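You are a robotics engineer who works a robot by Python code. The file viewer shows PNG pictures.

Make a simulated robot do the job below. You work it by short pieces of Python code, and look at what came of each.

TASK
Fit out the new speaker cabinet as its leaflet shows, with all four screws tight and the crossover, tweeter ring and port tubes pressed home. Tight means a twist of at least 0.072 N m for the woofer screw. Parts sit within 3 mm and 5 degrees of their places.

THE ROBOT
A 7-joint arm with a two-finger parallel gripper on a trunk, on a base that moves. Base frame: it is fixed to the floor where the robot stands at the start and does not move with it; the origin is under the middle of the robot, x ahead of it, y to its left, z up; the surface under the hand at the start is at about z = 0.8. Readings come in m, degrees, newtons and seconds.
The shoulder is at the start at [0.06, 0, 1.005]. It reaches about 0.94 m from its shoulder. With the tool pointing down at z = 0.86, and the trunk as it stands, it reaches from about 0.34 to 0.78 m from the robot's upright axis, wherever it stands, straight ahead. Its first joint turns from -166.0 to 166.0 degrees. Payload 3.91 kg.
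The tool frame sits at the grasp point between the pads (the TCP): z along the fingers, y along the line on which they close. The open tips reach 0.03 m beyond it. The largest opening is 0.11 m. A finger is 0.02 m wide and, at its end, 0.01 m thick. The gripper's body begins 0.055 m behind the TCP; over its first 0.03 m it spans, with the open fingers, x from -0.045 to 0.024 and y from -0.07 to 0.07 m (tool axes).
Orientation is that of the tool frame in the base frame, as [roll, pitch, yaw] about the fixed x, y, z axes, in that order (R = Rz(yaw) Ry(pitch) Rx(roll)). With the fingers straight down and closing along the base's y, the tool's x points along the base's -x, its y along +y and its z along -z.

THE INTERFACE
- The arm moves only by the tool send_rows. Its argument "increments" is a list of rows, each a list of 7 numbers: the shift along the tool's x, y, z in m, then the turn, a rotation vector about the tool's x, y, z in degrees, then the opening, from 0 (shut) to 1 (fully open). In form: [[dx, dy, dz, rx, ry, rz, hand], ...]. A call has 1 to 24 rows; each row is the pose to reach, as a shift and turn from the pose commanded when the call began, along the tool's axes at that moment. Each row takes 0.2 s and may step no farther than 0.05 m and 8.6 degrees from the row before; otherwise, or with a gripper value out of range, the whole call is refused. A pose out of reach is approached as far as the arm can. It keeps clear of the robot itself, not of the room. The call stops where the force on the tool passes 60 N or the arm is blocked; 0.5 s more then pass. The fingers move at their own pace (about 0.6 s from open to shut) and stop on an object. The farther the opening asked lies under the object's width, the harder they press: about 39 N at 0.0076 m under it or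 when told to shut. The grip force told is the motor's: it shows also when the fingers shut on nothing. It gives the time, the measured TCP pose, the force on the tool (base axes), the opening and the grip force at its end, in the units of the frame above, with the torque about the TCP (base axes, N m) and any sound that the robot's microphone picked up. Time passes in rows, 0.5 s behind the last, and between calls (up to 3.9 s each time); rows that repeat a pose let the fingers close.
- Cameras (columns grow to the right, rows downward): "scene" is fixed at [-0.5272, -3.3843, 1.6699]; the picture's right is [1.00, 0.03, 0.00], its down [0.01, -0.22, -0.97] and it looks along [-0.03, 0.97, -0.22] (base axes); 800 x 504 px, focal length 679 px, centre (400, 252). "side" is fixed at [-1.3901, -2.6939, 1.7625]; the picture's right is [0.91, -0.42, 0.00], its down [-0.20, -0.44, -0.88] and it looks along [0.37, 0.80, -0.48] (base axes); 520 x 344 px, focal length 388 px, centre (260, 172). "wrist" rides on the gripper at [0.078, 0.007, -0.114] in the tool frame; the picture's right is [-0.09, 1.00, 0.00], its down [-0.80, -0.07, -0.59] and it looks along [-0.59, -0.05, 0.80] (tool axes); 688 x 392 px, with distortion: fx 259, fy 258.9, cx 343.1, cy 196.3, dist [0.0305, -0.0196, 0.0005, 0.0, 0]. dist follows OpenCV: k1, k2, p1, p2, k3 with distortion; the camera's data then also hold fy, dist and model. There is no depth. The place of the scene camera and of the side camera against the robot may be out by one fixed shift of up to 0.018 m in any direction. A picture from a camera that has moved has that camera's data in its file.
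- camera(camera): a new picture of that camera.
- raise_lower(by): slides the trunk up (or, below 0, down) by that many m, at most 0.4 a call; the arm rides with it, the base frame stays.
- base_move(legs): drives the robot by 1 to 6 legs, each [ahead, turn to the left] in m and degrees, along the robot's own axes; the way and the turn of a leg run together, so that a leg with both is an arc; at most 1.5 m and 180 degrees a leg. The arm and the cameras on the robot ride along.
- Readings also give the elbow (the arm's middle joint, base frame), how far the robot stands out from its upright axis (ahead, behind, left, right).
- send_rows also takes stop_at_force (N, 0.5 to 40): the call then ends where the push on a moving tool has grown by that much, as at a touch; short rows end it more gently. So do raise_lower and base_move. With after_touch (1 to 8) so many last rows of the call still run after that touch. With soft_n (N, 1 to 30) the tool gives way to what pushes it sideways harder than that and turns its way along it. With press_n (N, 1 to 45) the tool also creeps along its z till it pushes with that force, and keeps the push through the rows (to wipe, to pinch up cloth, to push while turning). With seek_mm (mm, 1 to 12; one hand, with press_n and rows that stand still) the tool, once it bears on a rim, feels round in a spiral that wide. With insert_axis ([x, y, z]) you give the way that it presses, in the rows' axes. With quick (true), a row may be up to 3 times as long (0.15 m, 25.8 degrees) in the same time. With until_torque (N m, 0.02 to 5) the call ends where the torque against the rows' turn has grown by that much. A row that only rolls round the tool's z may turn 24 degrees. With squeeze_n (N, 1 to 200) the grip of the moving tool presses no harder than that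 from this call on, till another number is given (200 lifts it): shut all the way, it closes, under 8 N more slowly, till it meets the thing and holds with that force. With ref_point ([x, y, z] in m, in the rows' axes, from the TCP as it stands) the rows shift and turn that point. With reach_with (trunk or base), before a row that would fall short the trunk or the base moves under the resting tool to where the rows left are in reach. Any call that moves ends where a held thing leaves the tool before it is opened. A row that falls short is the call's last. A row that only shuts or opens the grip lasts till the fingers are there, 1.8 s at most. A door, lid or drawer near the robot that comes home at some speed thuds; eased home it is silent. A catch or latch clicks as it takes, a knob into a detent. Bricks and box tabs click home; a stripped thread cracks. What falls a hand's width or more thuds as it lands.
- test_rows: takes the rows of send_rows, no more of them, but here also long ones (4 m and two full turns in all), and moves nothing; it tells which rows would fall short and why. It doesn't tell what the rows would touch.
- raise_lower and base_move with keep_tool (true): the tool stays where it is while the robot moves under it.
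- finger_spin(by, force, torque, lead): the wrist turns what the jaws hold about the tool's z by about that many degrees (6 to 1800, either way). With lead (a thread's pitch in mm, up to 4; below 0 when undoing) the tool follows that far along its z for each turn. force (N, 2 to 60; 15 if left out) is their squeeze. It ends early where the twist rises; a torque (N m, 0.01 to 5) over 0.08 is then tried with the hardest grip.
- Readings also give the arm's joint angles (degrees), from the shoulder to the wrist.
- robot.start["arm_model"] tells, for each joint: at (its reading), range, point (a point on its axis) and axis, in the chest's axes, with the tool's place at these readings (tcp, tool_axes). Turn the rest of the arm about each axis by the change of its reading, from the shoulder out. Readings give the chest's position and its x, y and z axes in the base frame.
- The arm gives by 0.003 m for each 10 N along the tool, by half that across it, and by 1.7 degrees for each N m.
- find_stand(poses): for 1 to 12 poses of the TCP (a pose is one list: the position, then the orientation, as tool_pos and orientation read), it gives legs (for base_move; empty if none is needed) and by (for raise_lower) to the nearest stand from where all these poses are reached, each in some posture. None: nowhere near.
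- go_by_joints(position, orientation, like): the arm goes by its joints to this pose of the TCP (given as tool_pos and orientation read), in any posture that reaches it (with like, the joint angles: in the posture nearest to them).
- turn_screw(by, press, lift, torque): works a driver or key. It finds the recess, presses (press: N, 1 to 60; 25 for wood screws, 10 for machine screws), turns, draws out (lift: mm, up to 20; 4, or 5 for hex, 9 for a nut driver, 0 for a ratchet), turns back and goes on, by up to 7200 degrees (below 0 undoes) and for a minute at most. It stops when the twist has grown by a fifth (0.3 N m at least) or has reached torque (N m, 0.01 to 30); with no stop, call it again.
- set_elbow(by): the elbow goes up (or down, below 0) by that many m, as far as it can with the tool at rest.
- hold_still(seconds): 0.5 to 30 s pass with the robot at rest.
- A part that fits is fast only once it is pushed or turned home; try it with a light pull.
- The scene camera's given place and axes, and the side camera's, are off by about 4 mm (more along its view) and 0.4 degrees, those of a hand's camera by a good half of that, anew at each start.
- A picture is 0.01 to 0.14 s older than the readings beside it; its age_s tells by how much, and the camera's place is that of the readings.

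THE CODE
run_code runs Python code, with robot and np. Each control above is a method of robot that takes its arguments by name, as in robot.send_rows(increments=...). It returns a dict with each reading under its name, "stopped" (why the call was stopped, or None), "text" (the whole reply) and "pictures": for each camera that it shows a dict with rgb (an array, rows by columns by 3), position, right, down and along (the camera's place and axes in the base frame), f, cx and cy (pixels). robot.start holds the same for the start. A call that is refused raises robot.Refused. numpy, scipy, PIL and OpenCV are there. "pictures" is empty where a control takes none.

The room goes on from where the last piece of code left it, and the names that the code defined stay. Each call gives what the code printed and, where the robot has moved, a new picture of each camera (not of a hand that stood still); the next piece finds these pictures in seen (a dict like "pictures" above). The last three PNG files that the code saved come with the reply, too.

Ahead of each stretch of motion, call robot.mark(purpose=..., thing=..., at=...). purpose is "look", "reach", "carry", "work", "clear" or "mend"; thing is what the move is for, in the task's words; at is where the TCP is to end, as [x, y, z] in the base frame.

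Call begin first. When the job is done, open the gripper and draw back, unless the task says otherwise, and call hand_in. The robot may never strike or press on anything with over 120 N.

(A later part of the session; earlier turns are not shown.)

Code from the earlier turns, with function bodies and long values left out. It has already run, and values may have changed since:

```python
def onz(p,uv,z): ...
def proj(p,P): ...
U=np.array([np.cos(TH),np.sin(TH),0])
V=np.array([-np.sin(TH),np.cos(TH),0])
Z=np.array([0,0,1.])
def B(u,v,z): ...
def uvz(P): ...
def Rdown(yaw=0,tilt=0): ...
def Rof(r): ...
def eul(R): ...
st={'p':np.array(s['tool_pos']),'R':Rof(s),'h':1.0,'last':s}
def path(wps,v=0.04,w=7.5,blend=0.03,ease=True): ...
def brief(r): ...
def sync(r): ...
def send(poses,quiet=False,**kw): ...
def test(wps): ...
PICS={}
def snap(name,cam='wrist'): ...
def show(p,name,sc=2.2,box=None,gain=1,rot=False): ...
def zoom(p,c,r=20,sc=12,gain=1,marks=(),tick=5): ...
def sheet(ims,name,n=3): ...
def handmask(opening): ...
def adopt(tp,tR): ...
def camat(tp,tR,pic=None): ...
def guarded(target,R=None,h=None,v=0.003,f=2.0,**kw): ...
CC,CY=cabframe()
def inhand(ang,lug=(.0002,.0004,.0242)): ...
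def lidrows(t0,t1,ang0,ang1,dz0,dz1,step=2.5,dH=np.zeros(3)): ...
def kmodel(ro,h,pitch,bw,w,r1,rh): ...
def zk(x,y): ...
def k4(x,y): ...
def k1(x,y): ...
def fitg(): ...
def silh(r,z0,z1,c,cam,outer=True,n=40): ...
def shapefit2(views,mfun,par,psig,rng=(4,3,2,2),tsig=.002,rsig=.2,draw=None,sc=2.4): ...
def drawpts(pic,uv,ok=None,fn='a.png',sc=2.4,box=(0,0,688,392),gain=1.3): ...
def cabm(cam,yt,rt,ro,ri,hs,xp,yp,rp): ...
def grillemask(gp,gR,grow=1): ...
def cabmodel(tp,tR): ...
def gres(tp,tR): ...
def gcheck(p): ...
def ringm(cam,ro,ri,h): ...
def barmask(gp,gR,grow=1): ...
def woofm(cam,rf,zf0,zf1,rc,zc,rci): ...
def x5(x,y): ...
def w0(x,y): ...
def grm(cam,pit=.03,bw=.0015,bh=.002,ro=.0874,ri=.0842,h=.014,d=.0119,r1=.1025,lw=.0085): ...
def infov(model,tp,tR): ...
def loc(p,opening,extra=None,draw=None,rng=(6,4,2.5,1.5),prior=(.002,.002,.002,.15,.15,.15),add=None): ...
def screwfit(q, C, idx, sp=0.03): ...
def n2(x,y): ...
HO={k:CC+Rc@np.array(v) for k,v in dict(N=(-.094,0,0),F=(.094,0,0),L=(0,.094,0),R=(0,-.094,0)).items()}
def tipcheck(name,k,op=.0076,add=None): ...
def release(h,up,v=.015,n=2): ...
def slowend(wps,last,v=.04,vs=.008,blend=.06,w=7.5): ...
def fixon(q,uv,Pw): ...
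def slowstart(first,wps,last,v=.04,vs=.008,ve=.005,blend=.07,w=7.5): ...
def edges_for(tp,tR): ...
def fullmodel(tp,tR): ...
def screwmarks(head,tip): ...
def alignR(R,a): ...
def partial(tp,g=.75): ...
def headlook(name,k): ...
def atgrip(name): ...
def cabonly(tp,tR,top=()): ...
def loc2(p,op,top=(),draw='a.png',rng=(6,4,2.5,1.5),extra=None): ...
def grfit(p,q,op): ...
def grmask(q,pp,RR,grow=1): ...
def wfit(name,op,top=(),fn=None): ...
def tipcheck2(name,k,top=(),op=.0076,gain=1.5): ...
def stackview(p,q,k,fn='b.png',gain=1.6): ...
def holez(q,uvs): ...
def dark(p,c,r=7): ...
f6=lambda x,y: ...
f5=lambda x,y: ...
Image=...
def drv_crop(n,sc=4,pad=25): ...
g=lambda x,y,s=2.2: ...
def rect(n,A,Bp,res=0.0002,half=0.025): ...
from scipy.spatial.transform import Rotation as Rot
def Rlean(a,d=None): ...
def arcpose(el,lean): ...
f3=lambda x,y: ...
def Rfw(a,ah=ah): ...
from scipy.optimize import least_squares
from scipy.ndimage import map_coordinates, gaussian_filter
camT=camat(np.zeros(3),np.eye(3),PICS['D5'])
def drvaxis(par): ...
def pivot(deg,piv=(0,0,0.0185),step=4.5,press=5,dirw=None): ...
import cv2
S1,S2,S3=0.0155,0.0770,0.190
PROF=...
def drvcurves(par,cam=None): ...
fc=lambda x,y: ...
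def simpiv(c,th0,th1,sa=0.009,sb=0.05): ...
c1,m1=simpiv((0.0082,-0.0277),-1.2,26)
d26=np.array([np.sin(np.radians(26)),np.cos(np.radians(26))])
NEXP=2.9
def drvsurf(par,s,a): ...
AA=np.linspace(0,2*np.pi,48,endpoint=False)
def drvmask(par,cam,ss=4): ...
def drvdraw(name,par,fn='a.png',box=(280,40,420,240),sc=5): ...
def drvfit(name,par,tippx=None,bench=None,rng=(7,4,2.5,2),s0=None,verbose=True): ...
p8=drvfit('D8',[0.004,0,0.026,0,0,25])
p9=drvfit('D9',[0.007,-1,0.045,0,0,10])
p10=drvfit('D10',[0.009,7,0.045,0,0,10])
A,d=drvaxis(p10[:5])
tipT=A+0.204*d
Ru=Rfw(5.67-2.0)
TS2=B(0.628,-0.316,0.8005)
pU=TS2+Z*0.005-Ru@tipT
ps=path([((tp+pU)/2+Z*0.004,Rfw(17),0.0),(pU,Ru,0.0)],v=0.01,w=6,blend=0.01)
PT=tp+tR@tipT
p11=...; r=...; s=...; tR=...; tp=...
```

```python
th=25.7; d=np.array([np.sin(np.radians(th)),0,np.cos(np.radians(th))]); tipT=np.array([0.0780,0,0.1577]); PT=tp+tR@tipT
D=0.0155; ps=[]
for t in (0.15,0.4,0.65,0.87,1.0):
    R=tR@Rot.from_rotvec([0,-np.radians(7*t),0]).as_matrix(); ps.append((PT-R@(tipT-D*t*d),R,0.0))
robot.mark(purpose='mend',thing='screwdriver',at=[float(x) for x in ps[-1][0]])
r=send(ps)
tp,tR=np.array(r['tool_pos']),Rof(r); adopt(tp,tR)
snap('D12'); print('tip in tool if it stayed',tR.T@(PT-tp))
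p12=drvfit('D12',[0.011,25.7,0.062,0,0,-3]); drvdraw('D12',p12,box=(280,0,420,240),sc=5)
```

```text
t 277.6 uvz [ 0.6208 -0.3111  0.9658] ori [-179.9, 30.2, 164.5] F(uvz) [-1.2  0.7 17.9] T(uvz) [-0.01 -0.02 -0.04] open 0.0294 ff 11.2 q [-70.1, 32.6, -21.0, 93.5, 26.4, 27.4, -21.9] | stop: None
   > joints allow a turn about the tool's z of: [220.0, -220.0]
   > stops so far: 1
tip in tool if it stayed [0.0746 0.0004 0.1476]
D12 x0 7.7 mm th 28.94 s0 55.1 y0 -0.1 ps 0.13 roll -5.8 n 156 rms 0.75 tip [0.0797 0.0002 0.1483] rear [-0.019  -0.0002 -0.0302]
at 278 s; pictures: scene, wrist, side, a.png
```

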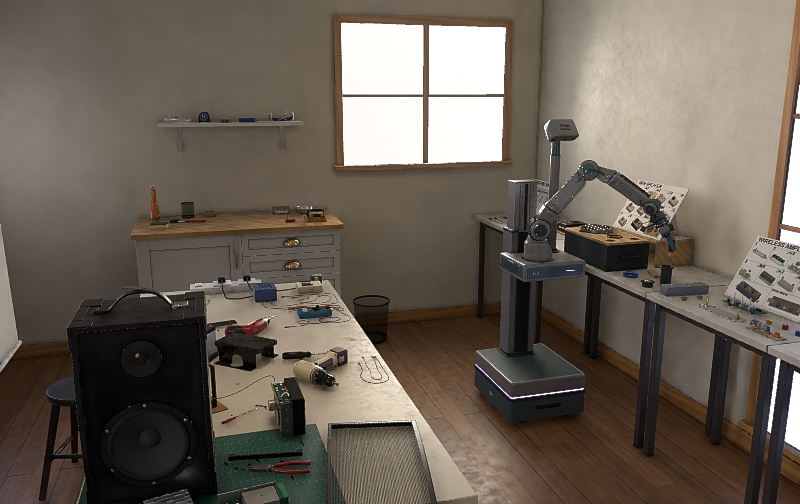

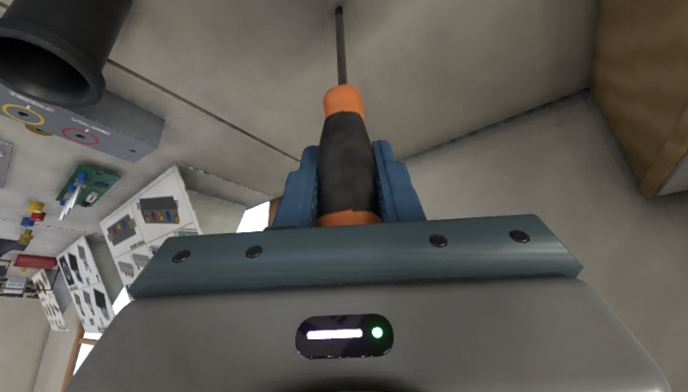

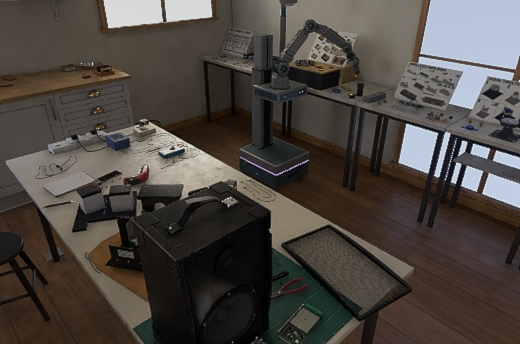

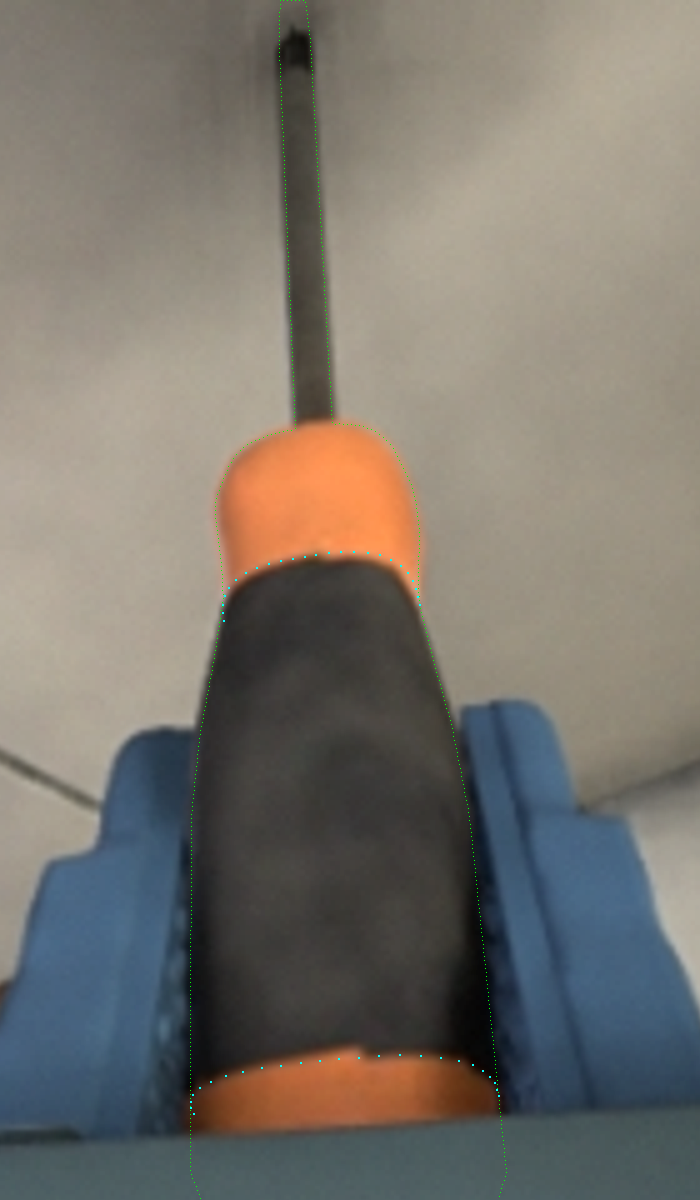

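```python
p11=drvfit('D11',p11,tippx=np.array([280+294/5-.4,5/5-.4]),rng=(3,2,2))
p12=drvfit('D12',p12,tippx=np.array([280+296/5-.4,28/5-.4]),bench=(tp,tR,0.8005),rng=(4,3,2,2))
A,d=drvaxis(p12[:5]); tipT=A+0.204*d; piv=A+0.038*d; print('piv',piv,'tip',tipT)
PT=tp+tR@tipT; G=tp+tR@piv
zf=(PT-G)/np.linalg.norm(PT-G); xf=tR[:,0]-zf*(tR[:,0]@zf); xf/=np.linalg.norm(xf); Rf=np.column_stack([xf,np.cross(zf,xf),zf])
rv=Rot.from_matrix(tR.T@Rf).as_rotvec(); print(np.degrees(rv),eul(Rf))
```

```text
D11 x0 12.9 mm th 24.92 s0 51.1 y0 -0.1 ps 0.06 roll -5.7 n 147 rms 0.78 tip [0.0774 0.0001 0.1567] rear [-0.0086 -0.0001 -0.0283]
D12 x0 11.3 mm th 25.95 s0 59.8 y0 0.0 ps 0.05 roll -3.8 n 151 rms 0.86 tip [0.0744 0.0001 0.1477] rear [-0.0149 -0.     -0.0358]
piv [ 0.0018 -0.     -0.0016] tip [0.0744 0.0001 0.1477]
[-0.0516 25.9482 -0.0119] [-179.9588    4.2518  164.4791]
at 278 s; pictures: none, as the robot has not moved
```

```python
ps=[]
for t in (0.1,0.24,0.4,0.56,0.71,0.85,0.95,1.0):
    R=tR@Rot.from_rotvec(rv*t).as_matrix(); ps.append((G-R@piv,R,0.0))
robot.mark(purpose='mend',thing='screwdriver',at=[float(x) for x in ps[-1][0]])
r=send(ps,press_n=14,insert_axis=[float(x) for x in tR.T@(-Z)])
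tp,tR=np.array(r['tool_pos']),Rof(r); adopt(tp,tR)
snap('D13'); print('tip in tool if it stayed',tR.T@(PT-tp))
p13=drvfit('D13',[0.002,0,0.06,0,0,-3],bench=(tp,tR,0.8005)); drvdraw('D13',p13,box=(290,70,410,240),sc=7)
s=robot.camera(camera='scene')['pictures']['scene']; show(s,'b.png',sc=8,box=(600,190,740,310),gain=1.3)
```

```text
t 279.7 uvz [ 0.6223 -0.3112  0.9612] ori [-179.9, 4.3, 164.4] F(uvz) [-0.   0.2 13.3] T(uvz) [-0.1  -0.14  0.01] open 0.029 ff 11.3 q [-68.8, 44.9, -24.6, 68.4, 19.1, 66.2, -12.3] | stop: None
   > joints allow a turn about the tool's z of: [200.0, -190.0]
   > stops so far: 1
tip in tool if it stayed [ 0.0035 -0.0005  0.1606]
D13 x0 1.9 mm th 0.80 s0 60.8 y0 -0.0 ps -0.04 roll -9.3 n 82 rms 0.71 tip [ 0.0039 -0.0002  0.1612] rear [ 0.0011 -0.     -0.0428]
at 280 s; pictures: scene, wrist, side, a.png, b.png
```

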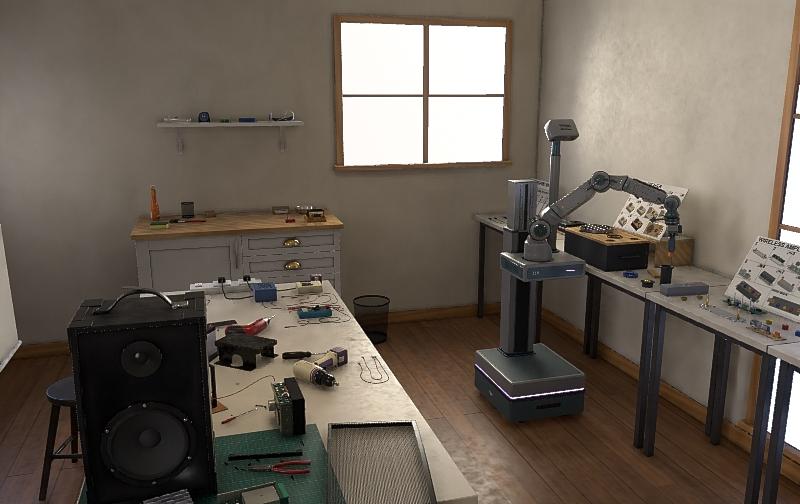

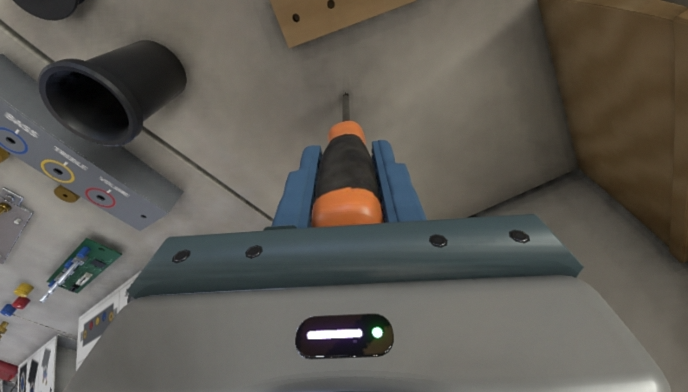

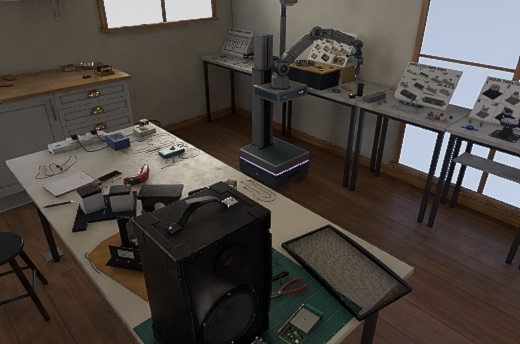

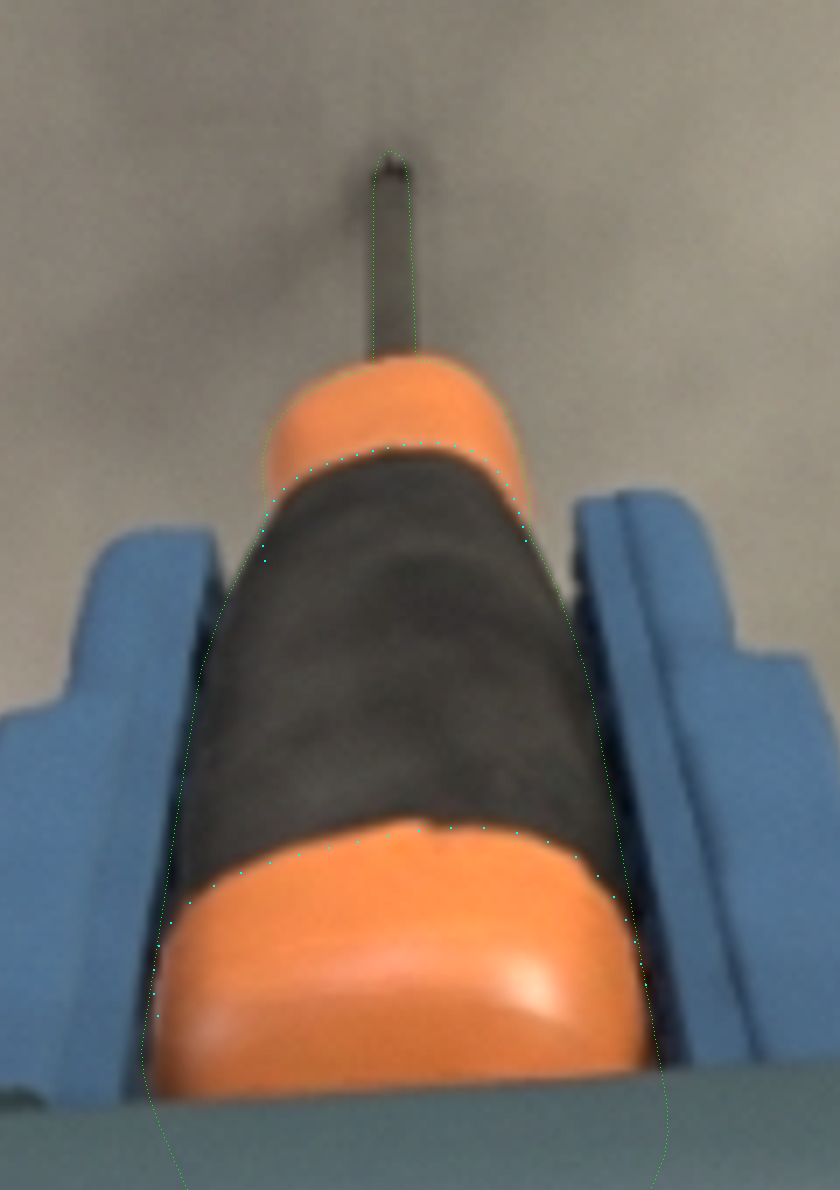

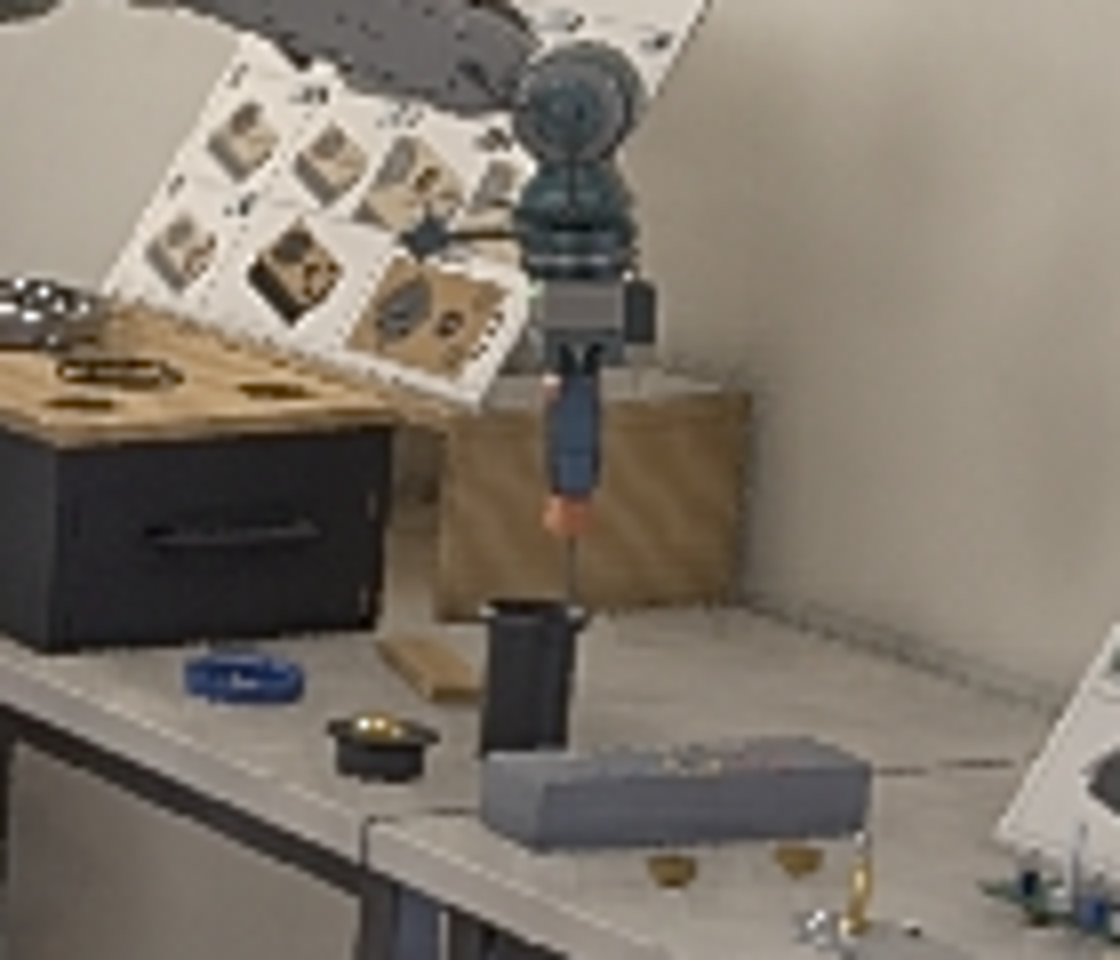

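```python
piv=np.array([0.0012,0,-0.005]); G=tp+tR@piv; ps=[]
for t in (0.6,1.0):
    R=tR@Rot.from_rotvec([0,np.radians(1.3*t),0]).as_matrix(); ps.append((G-R@piv,R,0.0))
robot.mark(purpose='work',thing='screwdriver',at=[float(x) for x in ps[-1][0]])
r=send(ps)
r=send([(st['p'],st['R'],0.0)],squeeze_n=200)
tp,tR=np.array(r['tool_pos']),Rof(r)
snap('D14'); print('tip in tool if it stayed',tR.T@(PT-tp))
p14=drvfit('D14',p13,bench=(tp,tR,0.8005)); drvdraw('D14',p14,box=(290,70,410,240),sc=7)
```

```text
t 280.4 uvz [ 0.6218 -0.3116  0.961 ] ori [180.0, 3.3, 164.5] F(uvz) [ 0.4 -0.1 12.6] T(uvz) [ 0.01 -0.06  0.01] open 0.029 ff 11.4 q [-68.4, 45.4, -24.5, 67.2, 19.0, 67.8, -12.1] | stop: None
   > joints allow a turn about the tool's z of: [200.0, -190.0]
   > stops so far: 1
t 281.2 uvz [ 0.6222 -0.3112  0.961 ] ori [-179.8, 3.1, 164.4] F(uvz) [-0.1 -0.8 13.1] T(uvz) [-0.13 -0.16 -0.02] open 0.0288 ff 37.2 q [-68.5, 45.6, -24.5, 67.0, 18.9, 68.0, -11.9] | stop: None
   > mean force: [0.21, -0.44, 13.23]
   > joints allow a turn about the tool's z of: [200.0, -190.0]
   > stops so far: 1
tip in tool if it stayed [-0.     -0.0002  0.1605]
D14 x0 1.6 mm th -0.45 s0 61.1 y0 -0.1 ps 0.03 roll -7.5 n 78 rms 0.66 tip [ 0.0005 -0.      0.1609] rear [ 0.0021 -0.0001 -0.0431]
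at 281 s; pictures: scene, wrist, side, a.png
```

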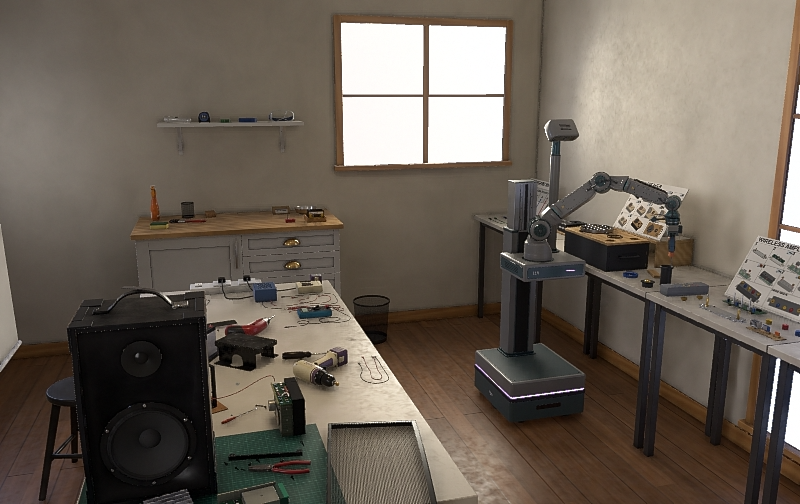

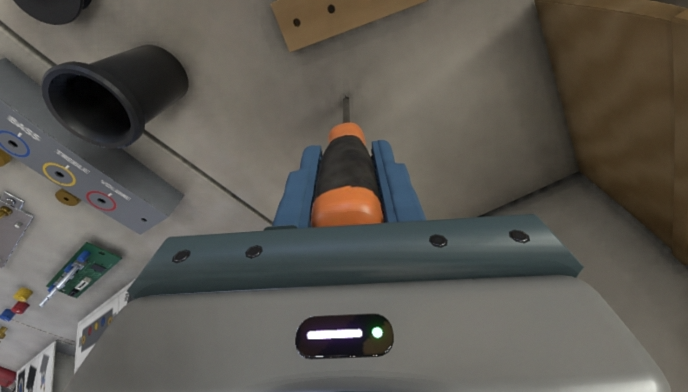

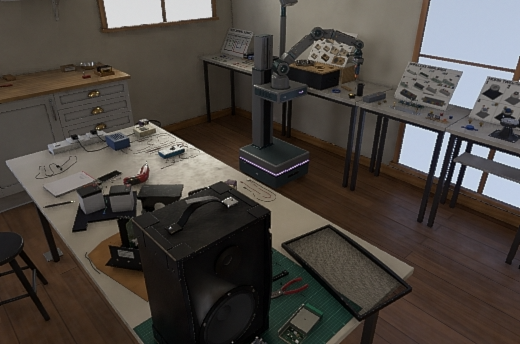

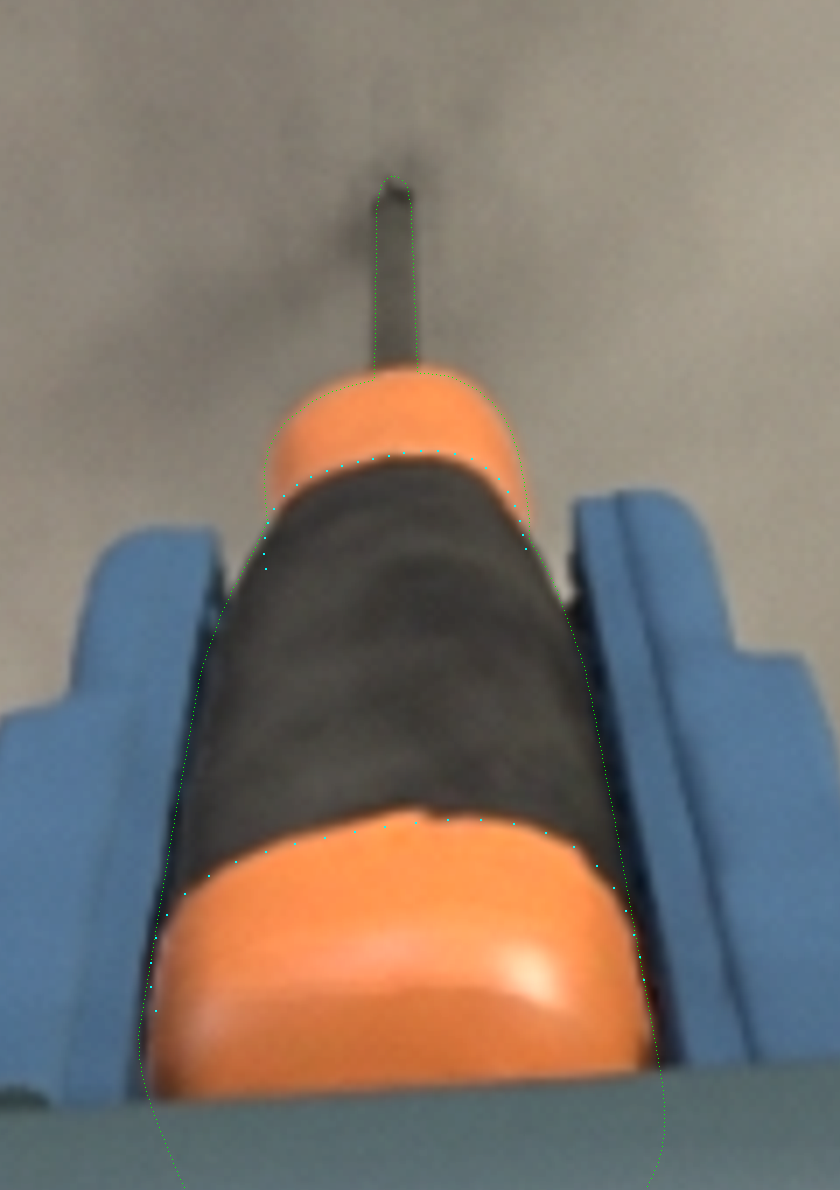

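```python
tipT=np.array([0.0008,0,0.161]); HZ=CC[2]+0.0187
RD=Rdown(15)
def over(k,h,R=RD): return HO[k]*[1,1,0]-0.0008*V+Z*(HZ+h)-R@tipT
robot.mark(purpose='carry',thing='screwdriver',at=[float(x) for x in over('L',0.015)])
r=robot.raise_lower(by=0.13); brief(r); sync(r)
print(uvz(st['p']),st['h']); st['h']=0.0
wps=[(B(0.60,-0.26,1.175),Rdown(-26),0.0),(over('L',0.04)+(-0.05*V),Rdown(12),0.0),(over('L',0.026),RD,0.0)]
test([(p,R) for p,R,h in wps]+[(over(k,0.0),RD) for k in 'LRNF'])
ps=slowend(wps,(over('L',0.014),RD,0.0),vs=0.004,blend=0.06)
print(len(ps)); print(np.array([uvz(p+R@tipT) for p,R,h in ps]).round(3))
```

```text
t 283.4 uvz [ 0.6219 -0.3103  1.0828] ori [180.0, 2.4, 164.3] F(uvz) [ 0.8  0.4 -1.5] T(uvz) [0.03 0.01 0.02] open 0.0288 ff 37.4 q [-68.3, 46.1, -24.2, 67.1, 18.9, 68.0, -11.9] | stop: None
   > stops so far: 1
[ 0.6219 -0.3103  1.0828] 0.0
every row is in reach
20
[[ 0.622 -0.304  0.939]
 [ 0.612 -0.284  0.972]
 [ 0.602 -0.261  0.997]
 [ 0.593 -0.231  1.01 ]
 [ 0.583 -0.193  1.013]
 [ 0.574 -0.156  1.013]
 [ 0.565 -0.118  1.012]
 [ 0.556 -0.08   1.012]
 [ 0.546 -0.042  1.012]
 [ 0.537 -0.004  1.011]
 [ 0.528  0.034  1.011]
 [ 0.519  0.071  1.01 ]
 [ 0.51   0.109  1.01 ]
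 [ 0.499  0.152  1.009]
 [ 0.492  0.193  1.006]
 [ 0.49   0.223  1.   ]
 [ 0.49   0.241  0.995]
 [ 0.49   0.241  0.991]
 [ 0.49   0.241  0.987]
 [ 0.49   0.241  0.983]]
at 283 s; pictures: scene, wrist, side
```

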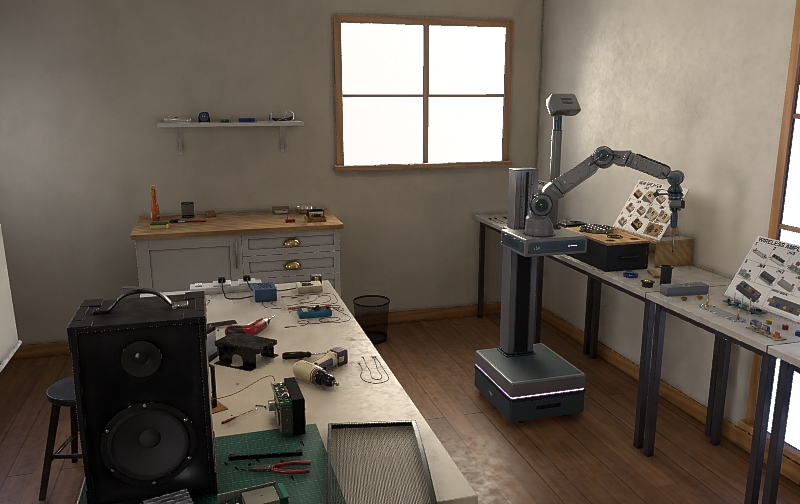

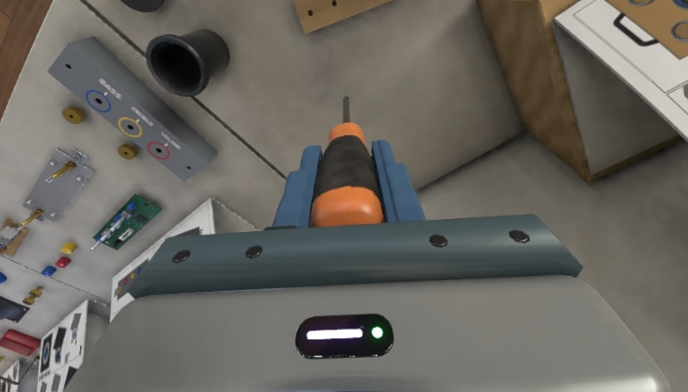

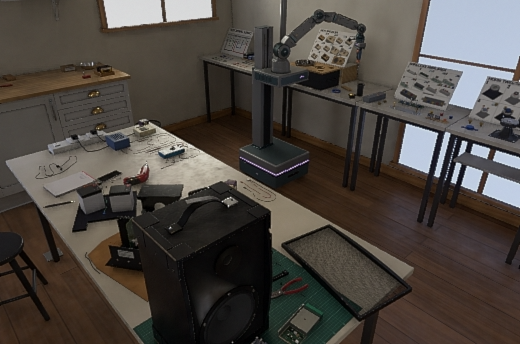

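```python
r=send(ps)
snap('D15'); p=PICS['D15']; tp,tR=np.array(r['tool_pos']),Rof(r)
print('tip by reading',uvz(tp+tR@tipT),'head',uvz(over('L',0)+RD@tipT),eul(RD))
p15=drvfit('D15',p14,s0=p14[2])
show(p,'a.png'); show(p,'b.png',sc=14,box=(316,70,376,130),gain=1.3)
```

```text
t 288.2 uvz [0.4871 0.2405 1.1436] ori [-180.0, 0.1, -147.4] F(uvz) [-0.1 -0.3 -0.5] T(uvz) [-0.03 -0.    0.01] open 0.0288 ff 37.8 q [-101.0, 13.2, 16.7, 108.2, -4.2, 59.1, 14.8] | stop: None
   > joints allow a turn about the tool's z of: [20.0, -240.0]
   > stops so far: 1
tip by reading [0.4866 0.2404 0.9826] head [0.4896 0.2413 0.9689] [-180.     0.  -147.7]
D15 x0 1.4 mm th -0.38 s0 60.9 y0 -0.1 ps -0.37 roll -5.6 n 70 rms 0.59 tip [ 0.0005 -0.001   0.1611] rear [ 0.0018  0.0003 -0.0428]
at 288 s; pictures: scene, wrist, side, a.png, b.png
```

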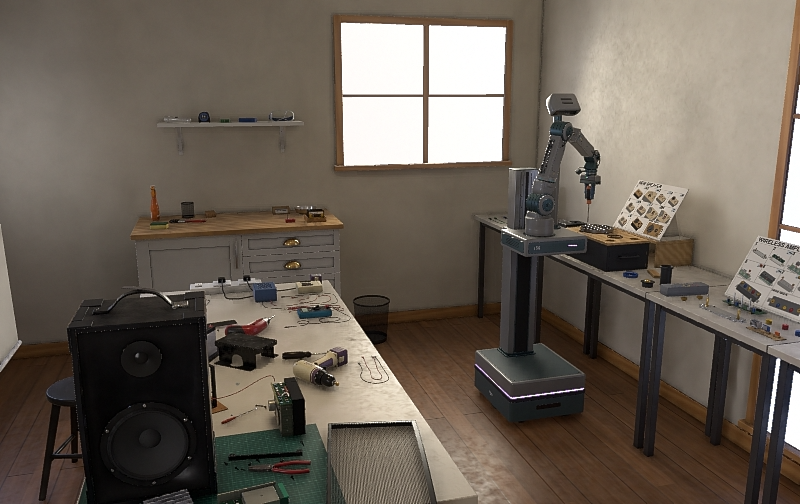

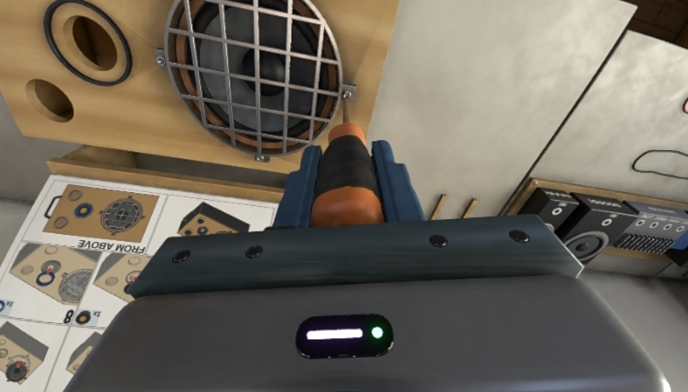

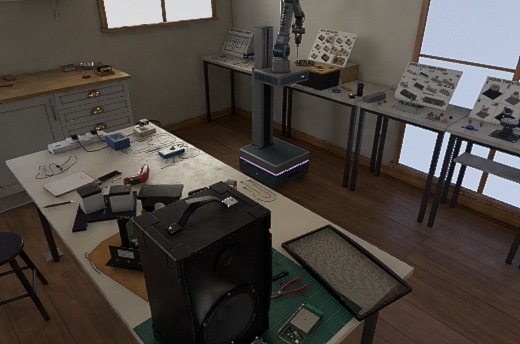

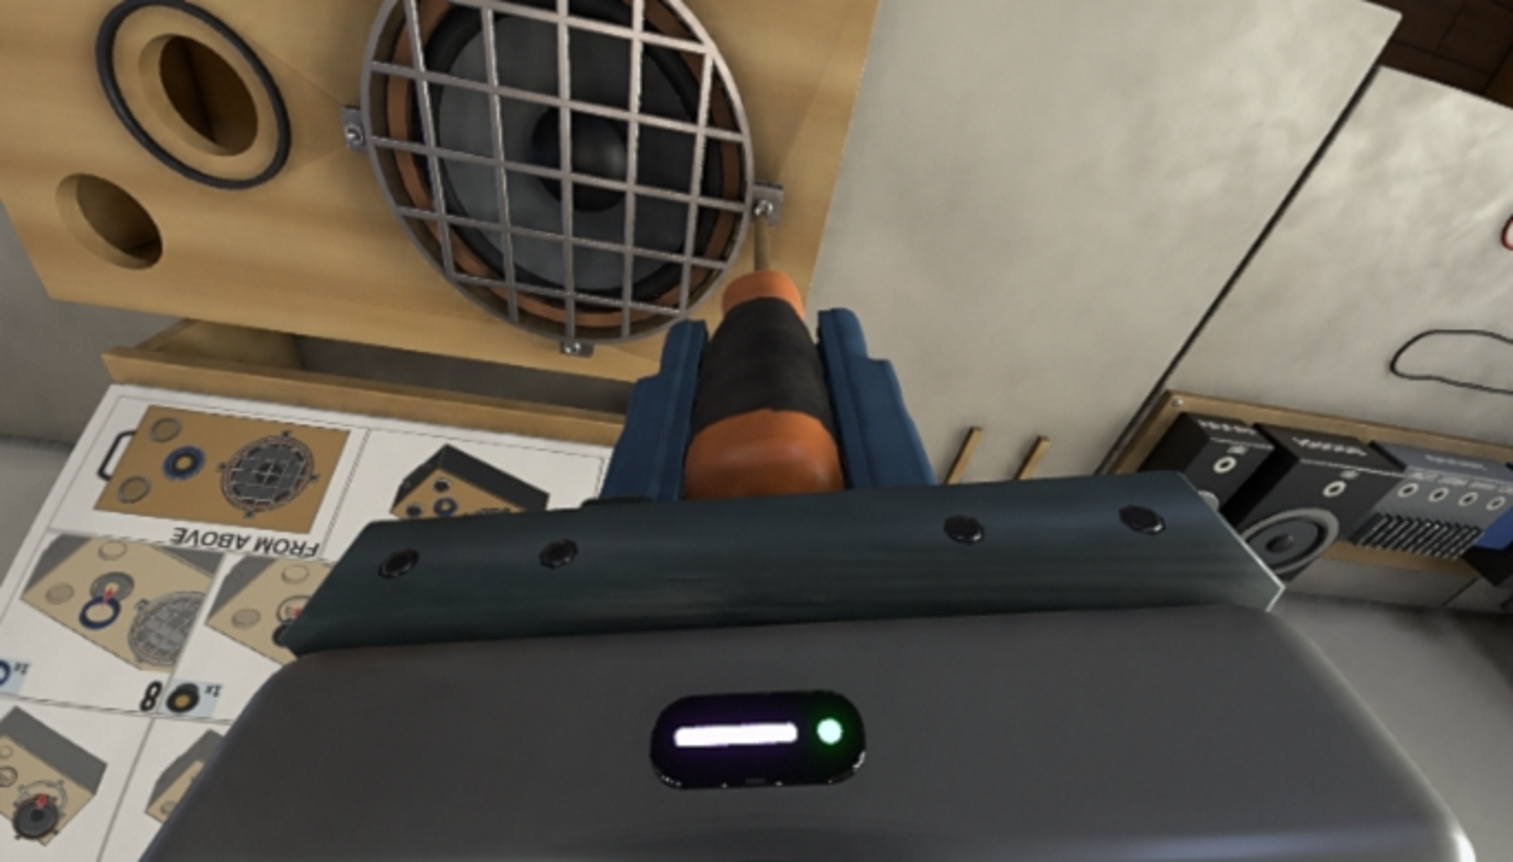

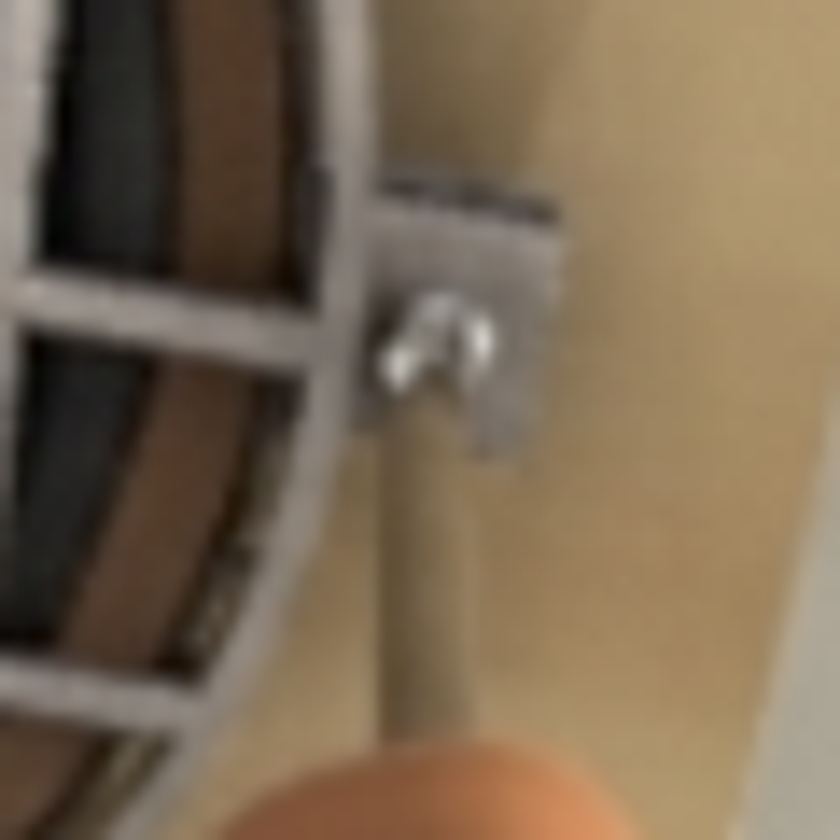

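```python
print(r['text'])
for a in (30,90,150,-90,-150):
    t=robot.test_rows(increments=[[0,0,0.008,0,0,a,0]]); print(a,t['text'][:300])
HM0=handmask
def handmaskD(op):
    m=HM0(op).copy(); dm=cv2.dilate((drvmask(p14,camT,1)>0).astype(np.uint8),np.ones((9,9),np.uint8))>0
    return m,dm
m,dm=handmaskD(0.0288); print(m.dtype,m.mean(),m[300,340],m[20,20])
ex=dm
try:
    lp,lR=loc(p,0.0288,extra=None,draw='a.png'); print(uvz(lp),eul(lR),'reading',uvz(tp),eul(tR))
except Exception as e: print('ERR',e)
```

```text
time_s: 288.2
tool_pos: [0.3935, 0.3745, 1.1436]
orientation: [-180.0, 0.1, -147.4]
force: [0.0, -0.3, -0.5]
torque: [-0.03, -0.01, 0.01]
opening: 0.0288
finger_force: 37.8
joint angles: [-101.0, 13.2, 16.7, 108.2, -4.2, 59.1, 14.8]
elbow: [0.1756, 0.1414, 1.4954]
joints allow a turn about the tool's z of: [20.0, -240.0]
trunk travel left (down, up): [-0.579, 0.031]
robot x, y, heading: [0.0516, 0.1299, -72.1]
stands out: [0.252, 0.25, 0.454, 0.258]
chest position: [0.0544, 0.1288, 1.134]
chest axes: [[0.3085, -0.9512, 0.0], [0.9512, 0.3085, -0.0003], [0.0003, 0.0001, 1.0]]
stops so far: 1
30 every row is in reach
90 every row is in reach
150 every row is in reach
-90 every row is in reach
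-150 every row is in reach
uint8 0.3500793485999051 1 0
reloc: tool [0.487  0.24   1.1457] minus cmd (mm) [-3.4 -1.5  1.8] rot vs cmd (uvz) [0.12 0.2  0.42] rms 0.14 400
[0.487  0.24   1.1457] [ 179.8301   -0.1645 -147.281 ] reading [0.4871 0.2405 1.1436] [-180.     0.1 -147.4]
at 288 s; pictures: scene, wrist, side, a.png
```

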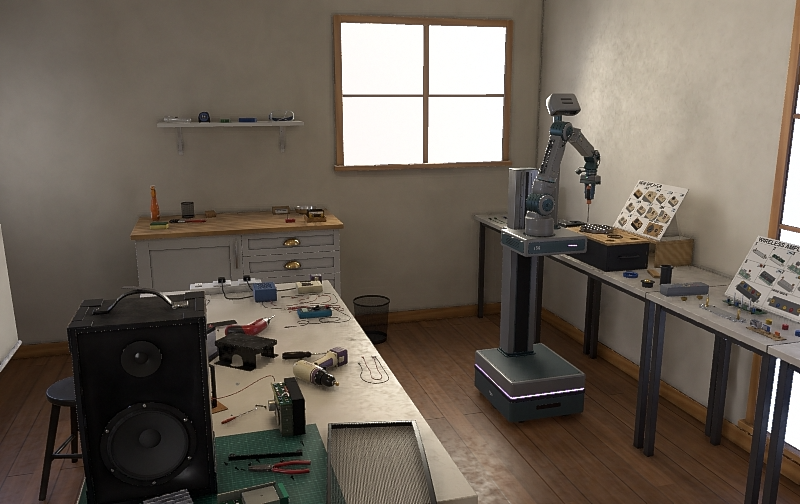

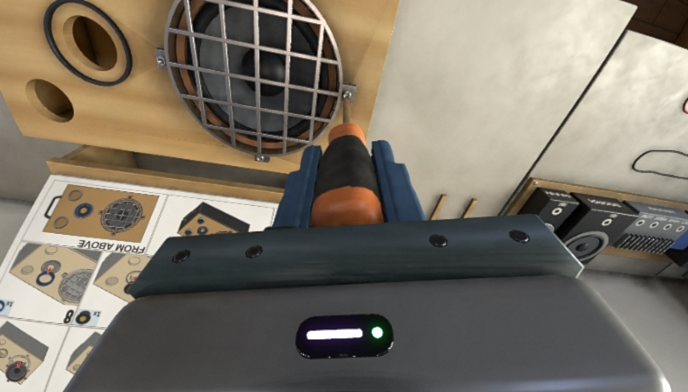

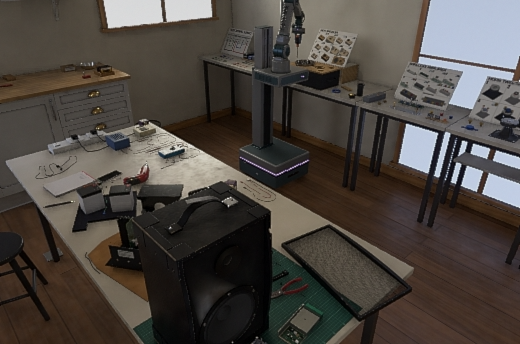

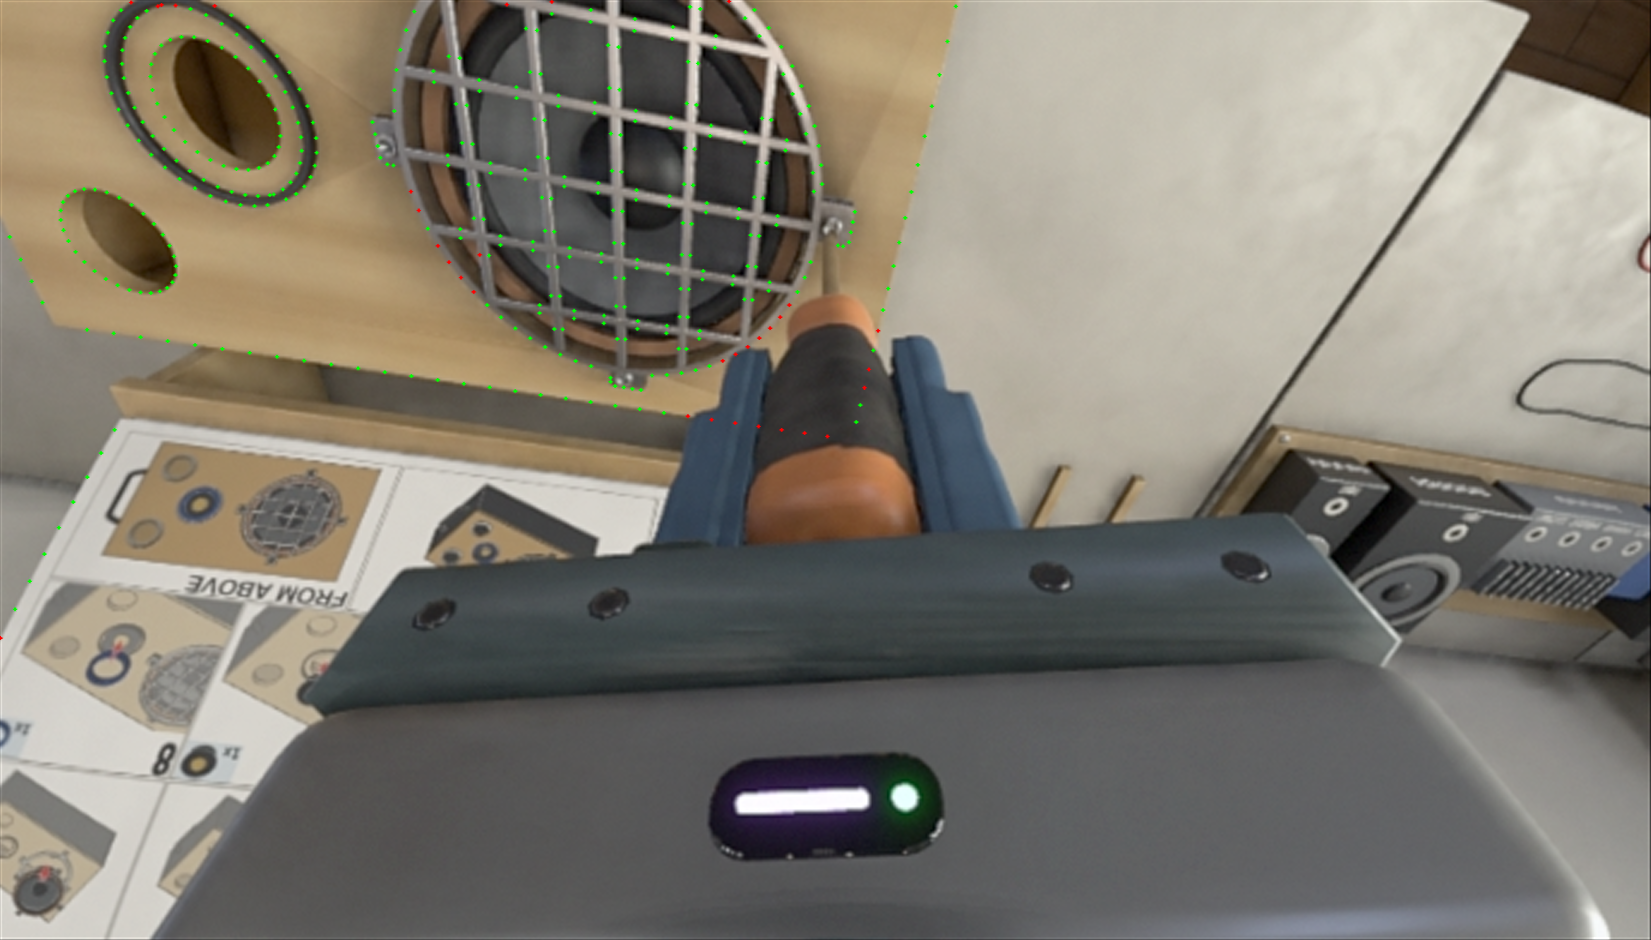

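```python
tipT=np.array([0.0006,-0.0002,0.161])
q=camat(lp,lR,p); hd=onz(q,np.array([346.8,94.3]),HZ); print('head seen',uvz(hd),'model',uvz(HO['L']),'tip',uvz(lp+lR@tipT))
HD={'L':(hd+over('L',0)+RD@tipT)/2}
adopt(lp,lR)
Rv=alignR(lR,np.array([0,0,1.])) if False else RD
goal=HD['L']*[1,1,0]+Z*(HZ+0.006)-RD@tipT
robot.mark(purpose='reach',thing='woofer screw (left)',at=[float(x) for x in goal])
r=send(path([(goal,RD,0.0)],v=0.003))
def look(name,k,draw='a.png',hz=None):
    hz=HZ if hz is None else hz
    snap(name); p=PICS[name]; lp,lR=loc(p,0.0288,draw=None); q=camat(lp,lR,p); T=lp+lR@tipT
    H=HD.get(k,over(k,0)+RD@tipT)*[1,1,0]+Z*hz
    print('tip',uvz(T).round(4),'tip-head mm',(uvz(T-H)*1000).round(1),'lean',np.degrees(uvz(lR[:,2])[:2]).round(2))
    c=proj(q,H); Image.fromarray(zoom(p,c,r=22,sc=18,gain=1.3,marks=[c,proj(q,T)])).save(draw)
    return lp,lR
lp,lR=look('D16','L')
```

```text
head seen [0.4887 0.242  0.9689] model [0.4896 0.2421 0.9502] tip [0.4859 0.24   0.9847]
t 289.5 uvz [0.4913 0.2416 1.134 ] ori [-179.8, 0.5, -147.9] F(uvz) [-0.3 -0.3 -0.8] T(uvz) [-0.01 -0.01 -0.01] open 0.0288 ff 37.6 q [-101.2, 14.1, 16.5, 108.6, -5.0, 57.5, 15.7] | stop: None
   > joints allow a turn about the tool's z of: [20.0, -240.0]
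   > stops so far: 1
reloc: tool [0.4904 0.2399 1.1364] minus cmd (mm) [ 0.7 -2.   0.5] rot vs cmd (uvz) [-0.02 -0.23 -0.05] rms 0.16 389
tip [0.4905 0.2395 0.9754] tip-head mm [ 1.3 -2.1  6.5] lean [ 0.23 -0.02]
at 290 s; pictures: scene, wrist, side, a.png
```

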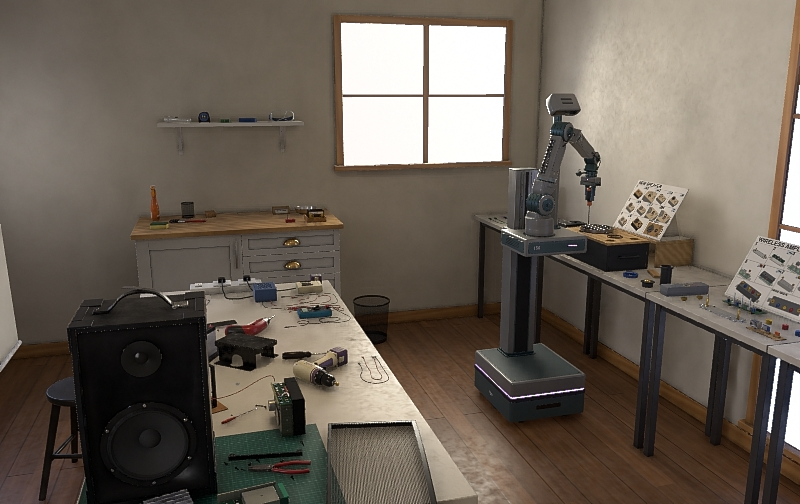

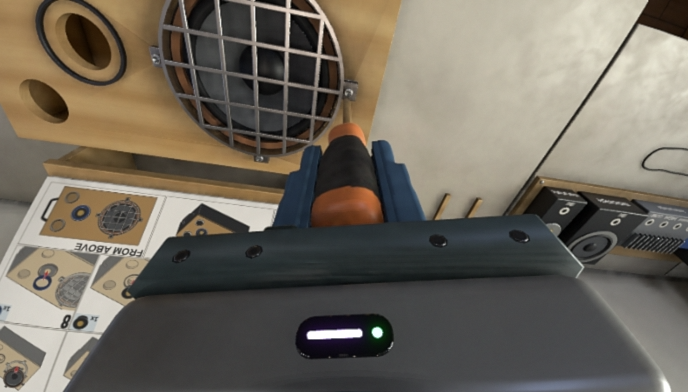

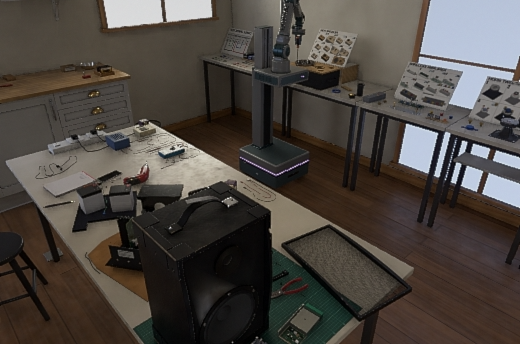

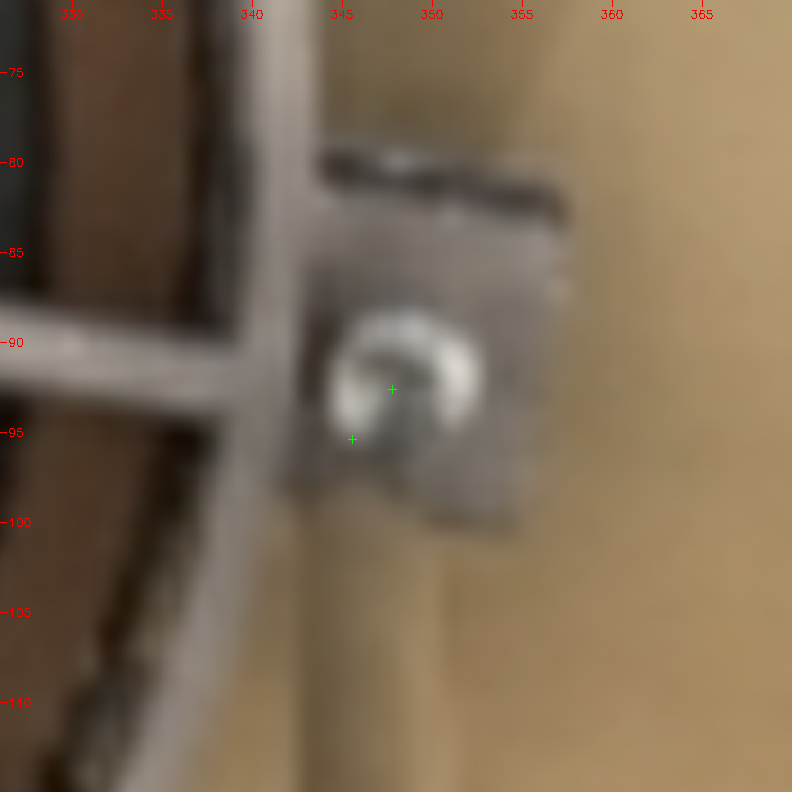

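```python
HD['L']=HD['L']+0.0003*V
adopt(lp,lR)
goal=HD['L']*[1,1,0]+Z*(HZ+0.0055)-lR@tipT+0.0003*U
r=send([(goal,lR,0.0)])
lp,lR=look('D17','L')
```

```text
t 290.1 uvz [0.4904 0.2454 1.1335] ori [-179.8, 0.5, -147.9] F(uvz) [ 0.1  0.6 -0.4] T(uvz) [-0.04 -0.02  0.02] open 0.0288 ff 37.5 q [-101.5, 14.4, 16.7, 108.4, -5.1, 57.5, 16.3] | stop: None
   > joints allow a turn about the tool's z of: [20.0, -240.0]
   > stops so far: 1
reloc: tool [0.4903 0.2433 1.1358] minus cmd (mm) [0.9 0.9 0.4] rot vs cmd (uvz) [-0.   -0.   -0.04] rms 0.15 391
tip [0.4904 0.2428 0.9748] tip-head mm [1.2 0.9 5.9] lean [ 0.24 -0.03]
at 290 s; pictures: scene, wrist, side, a.png
```

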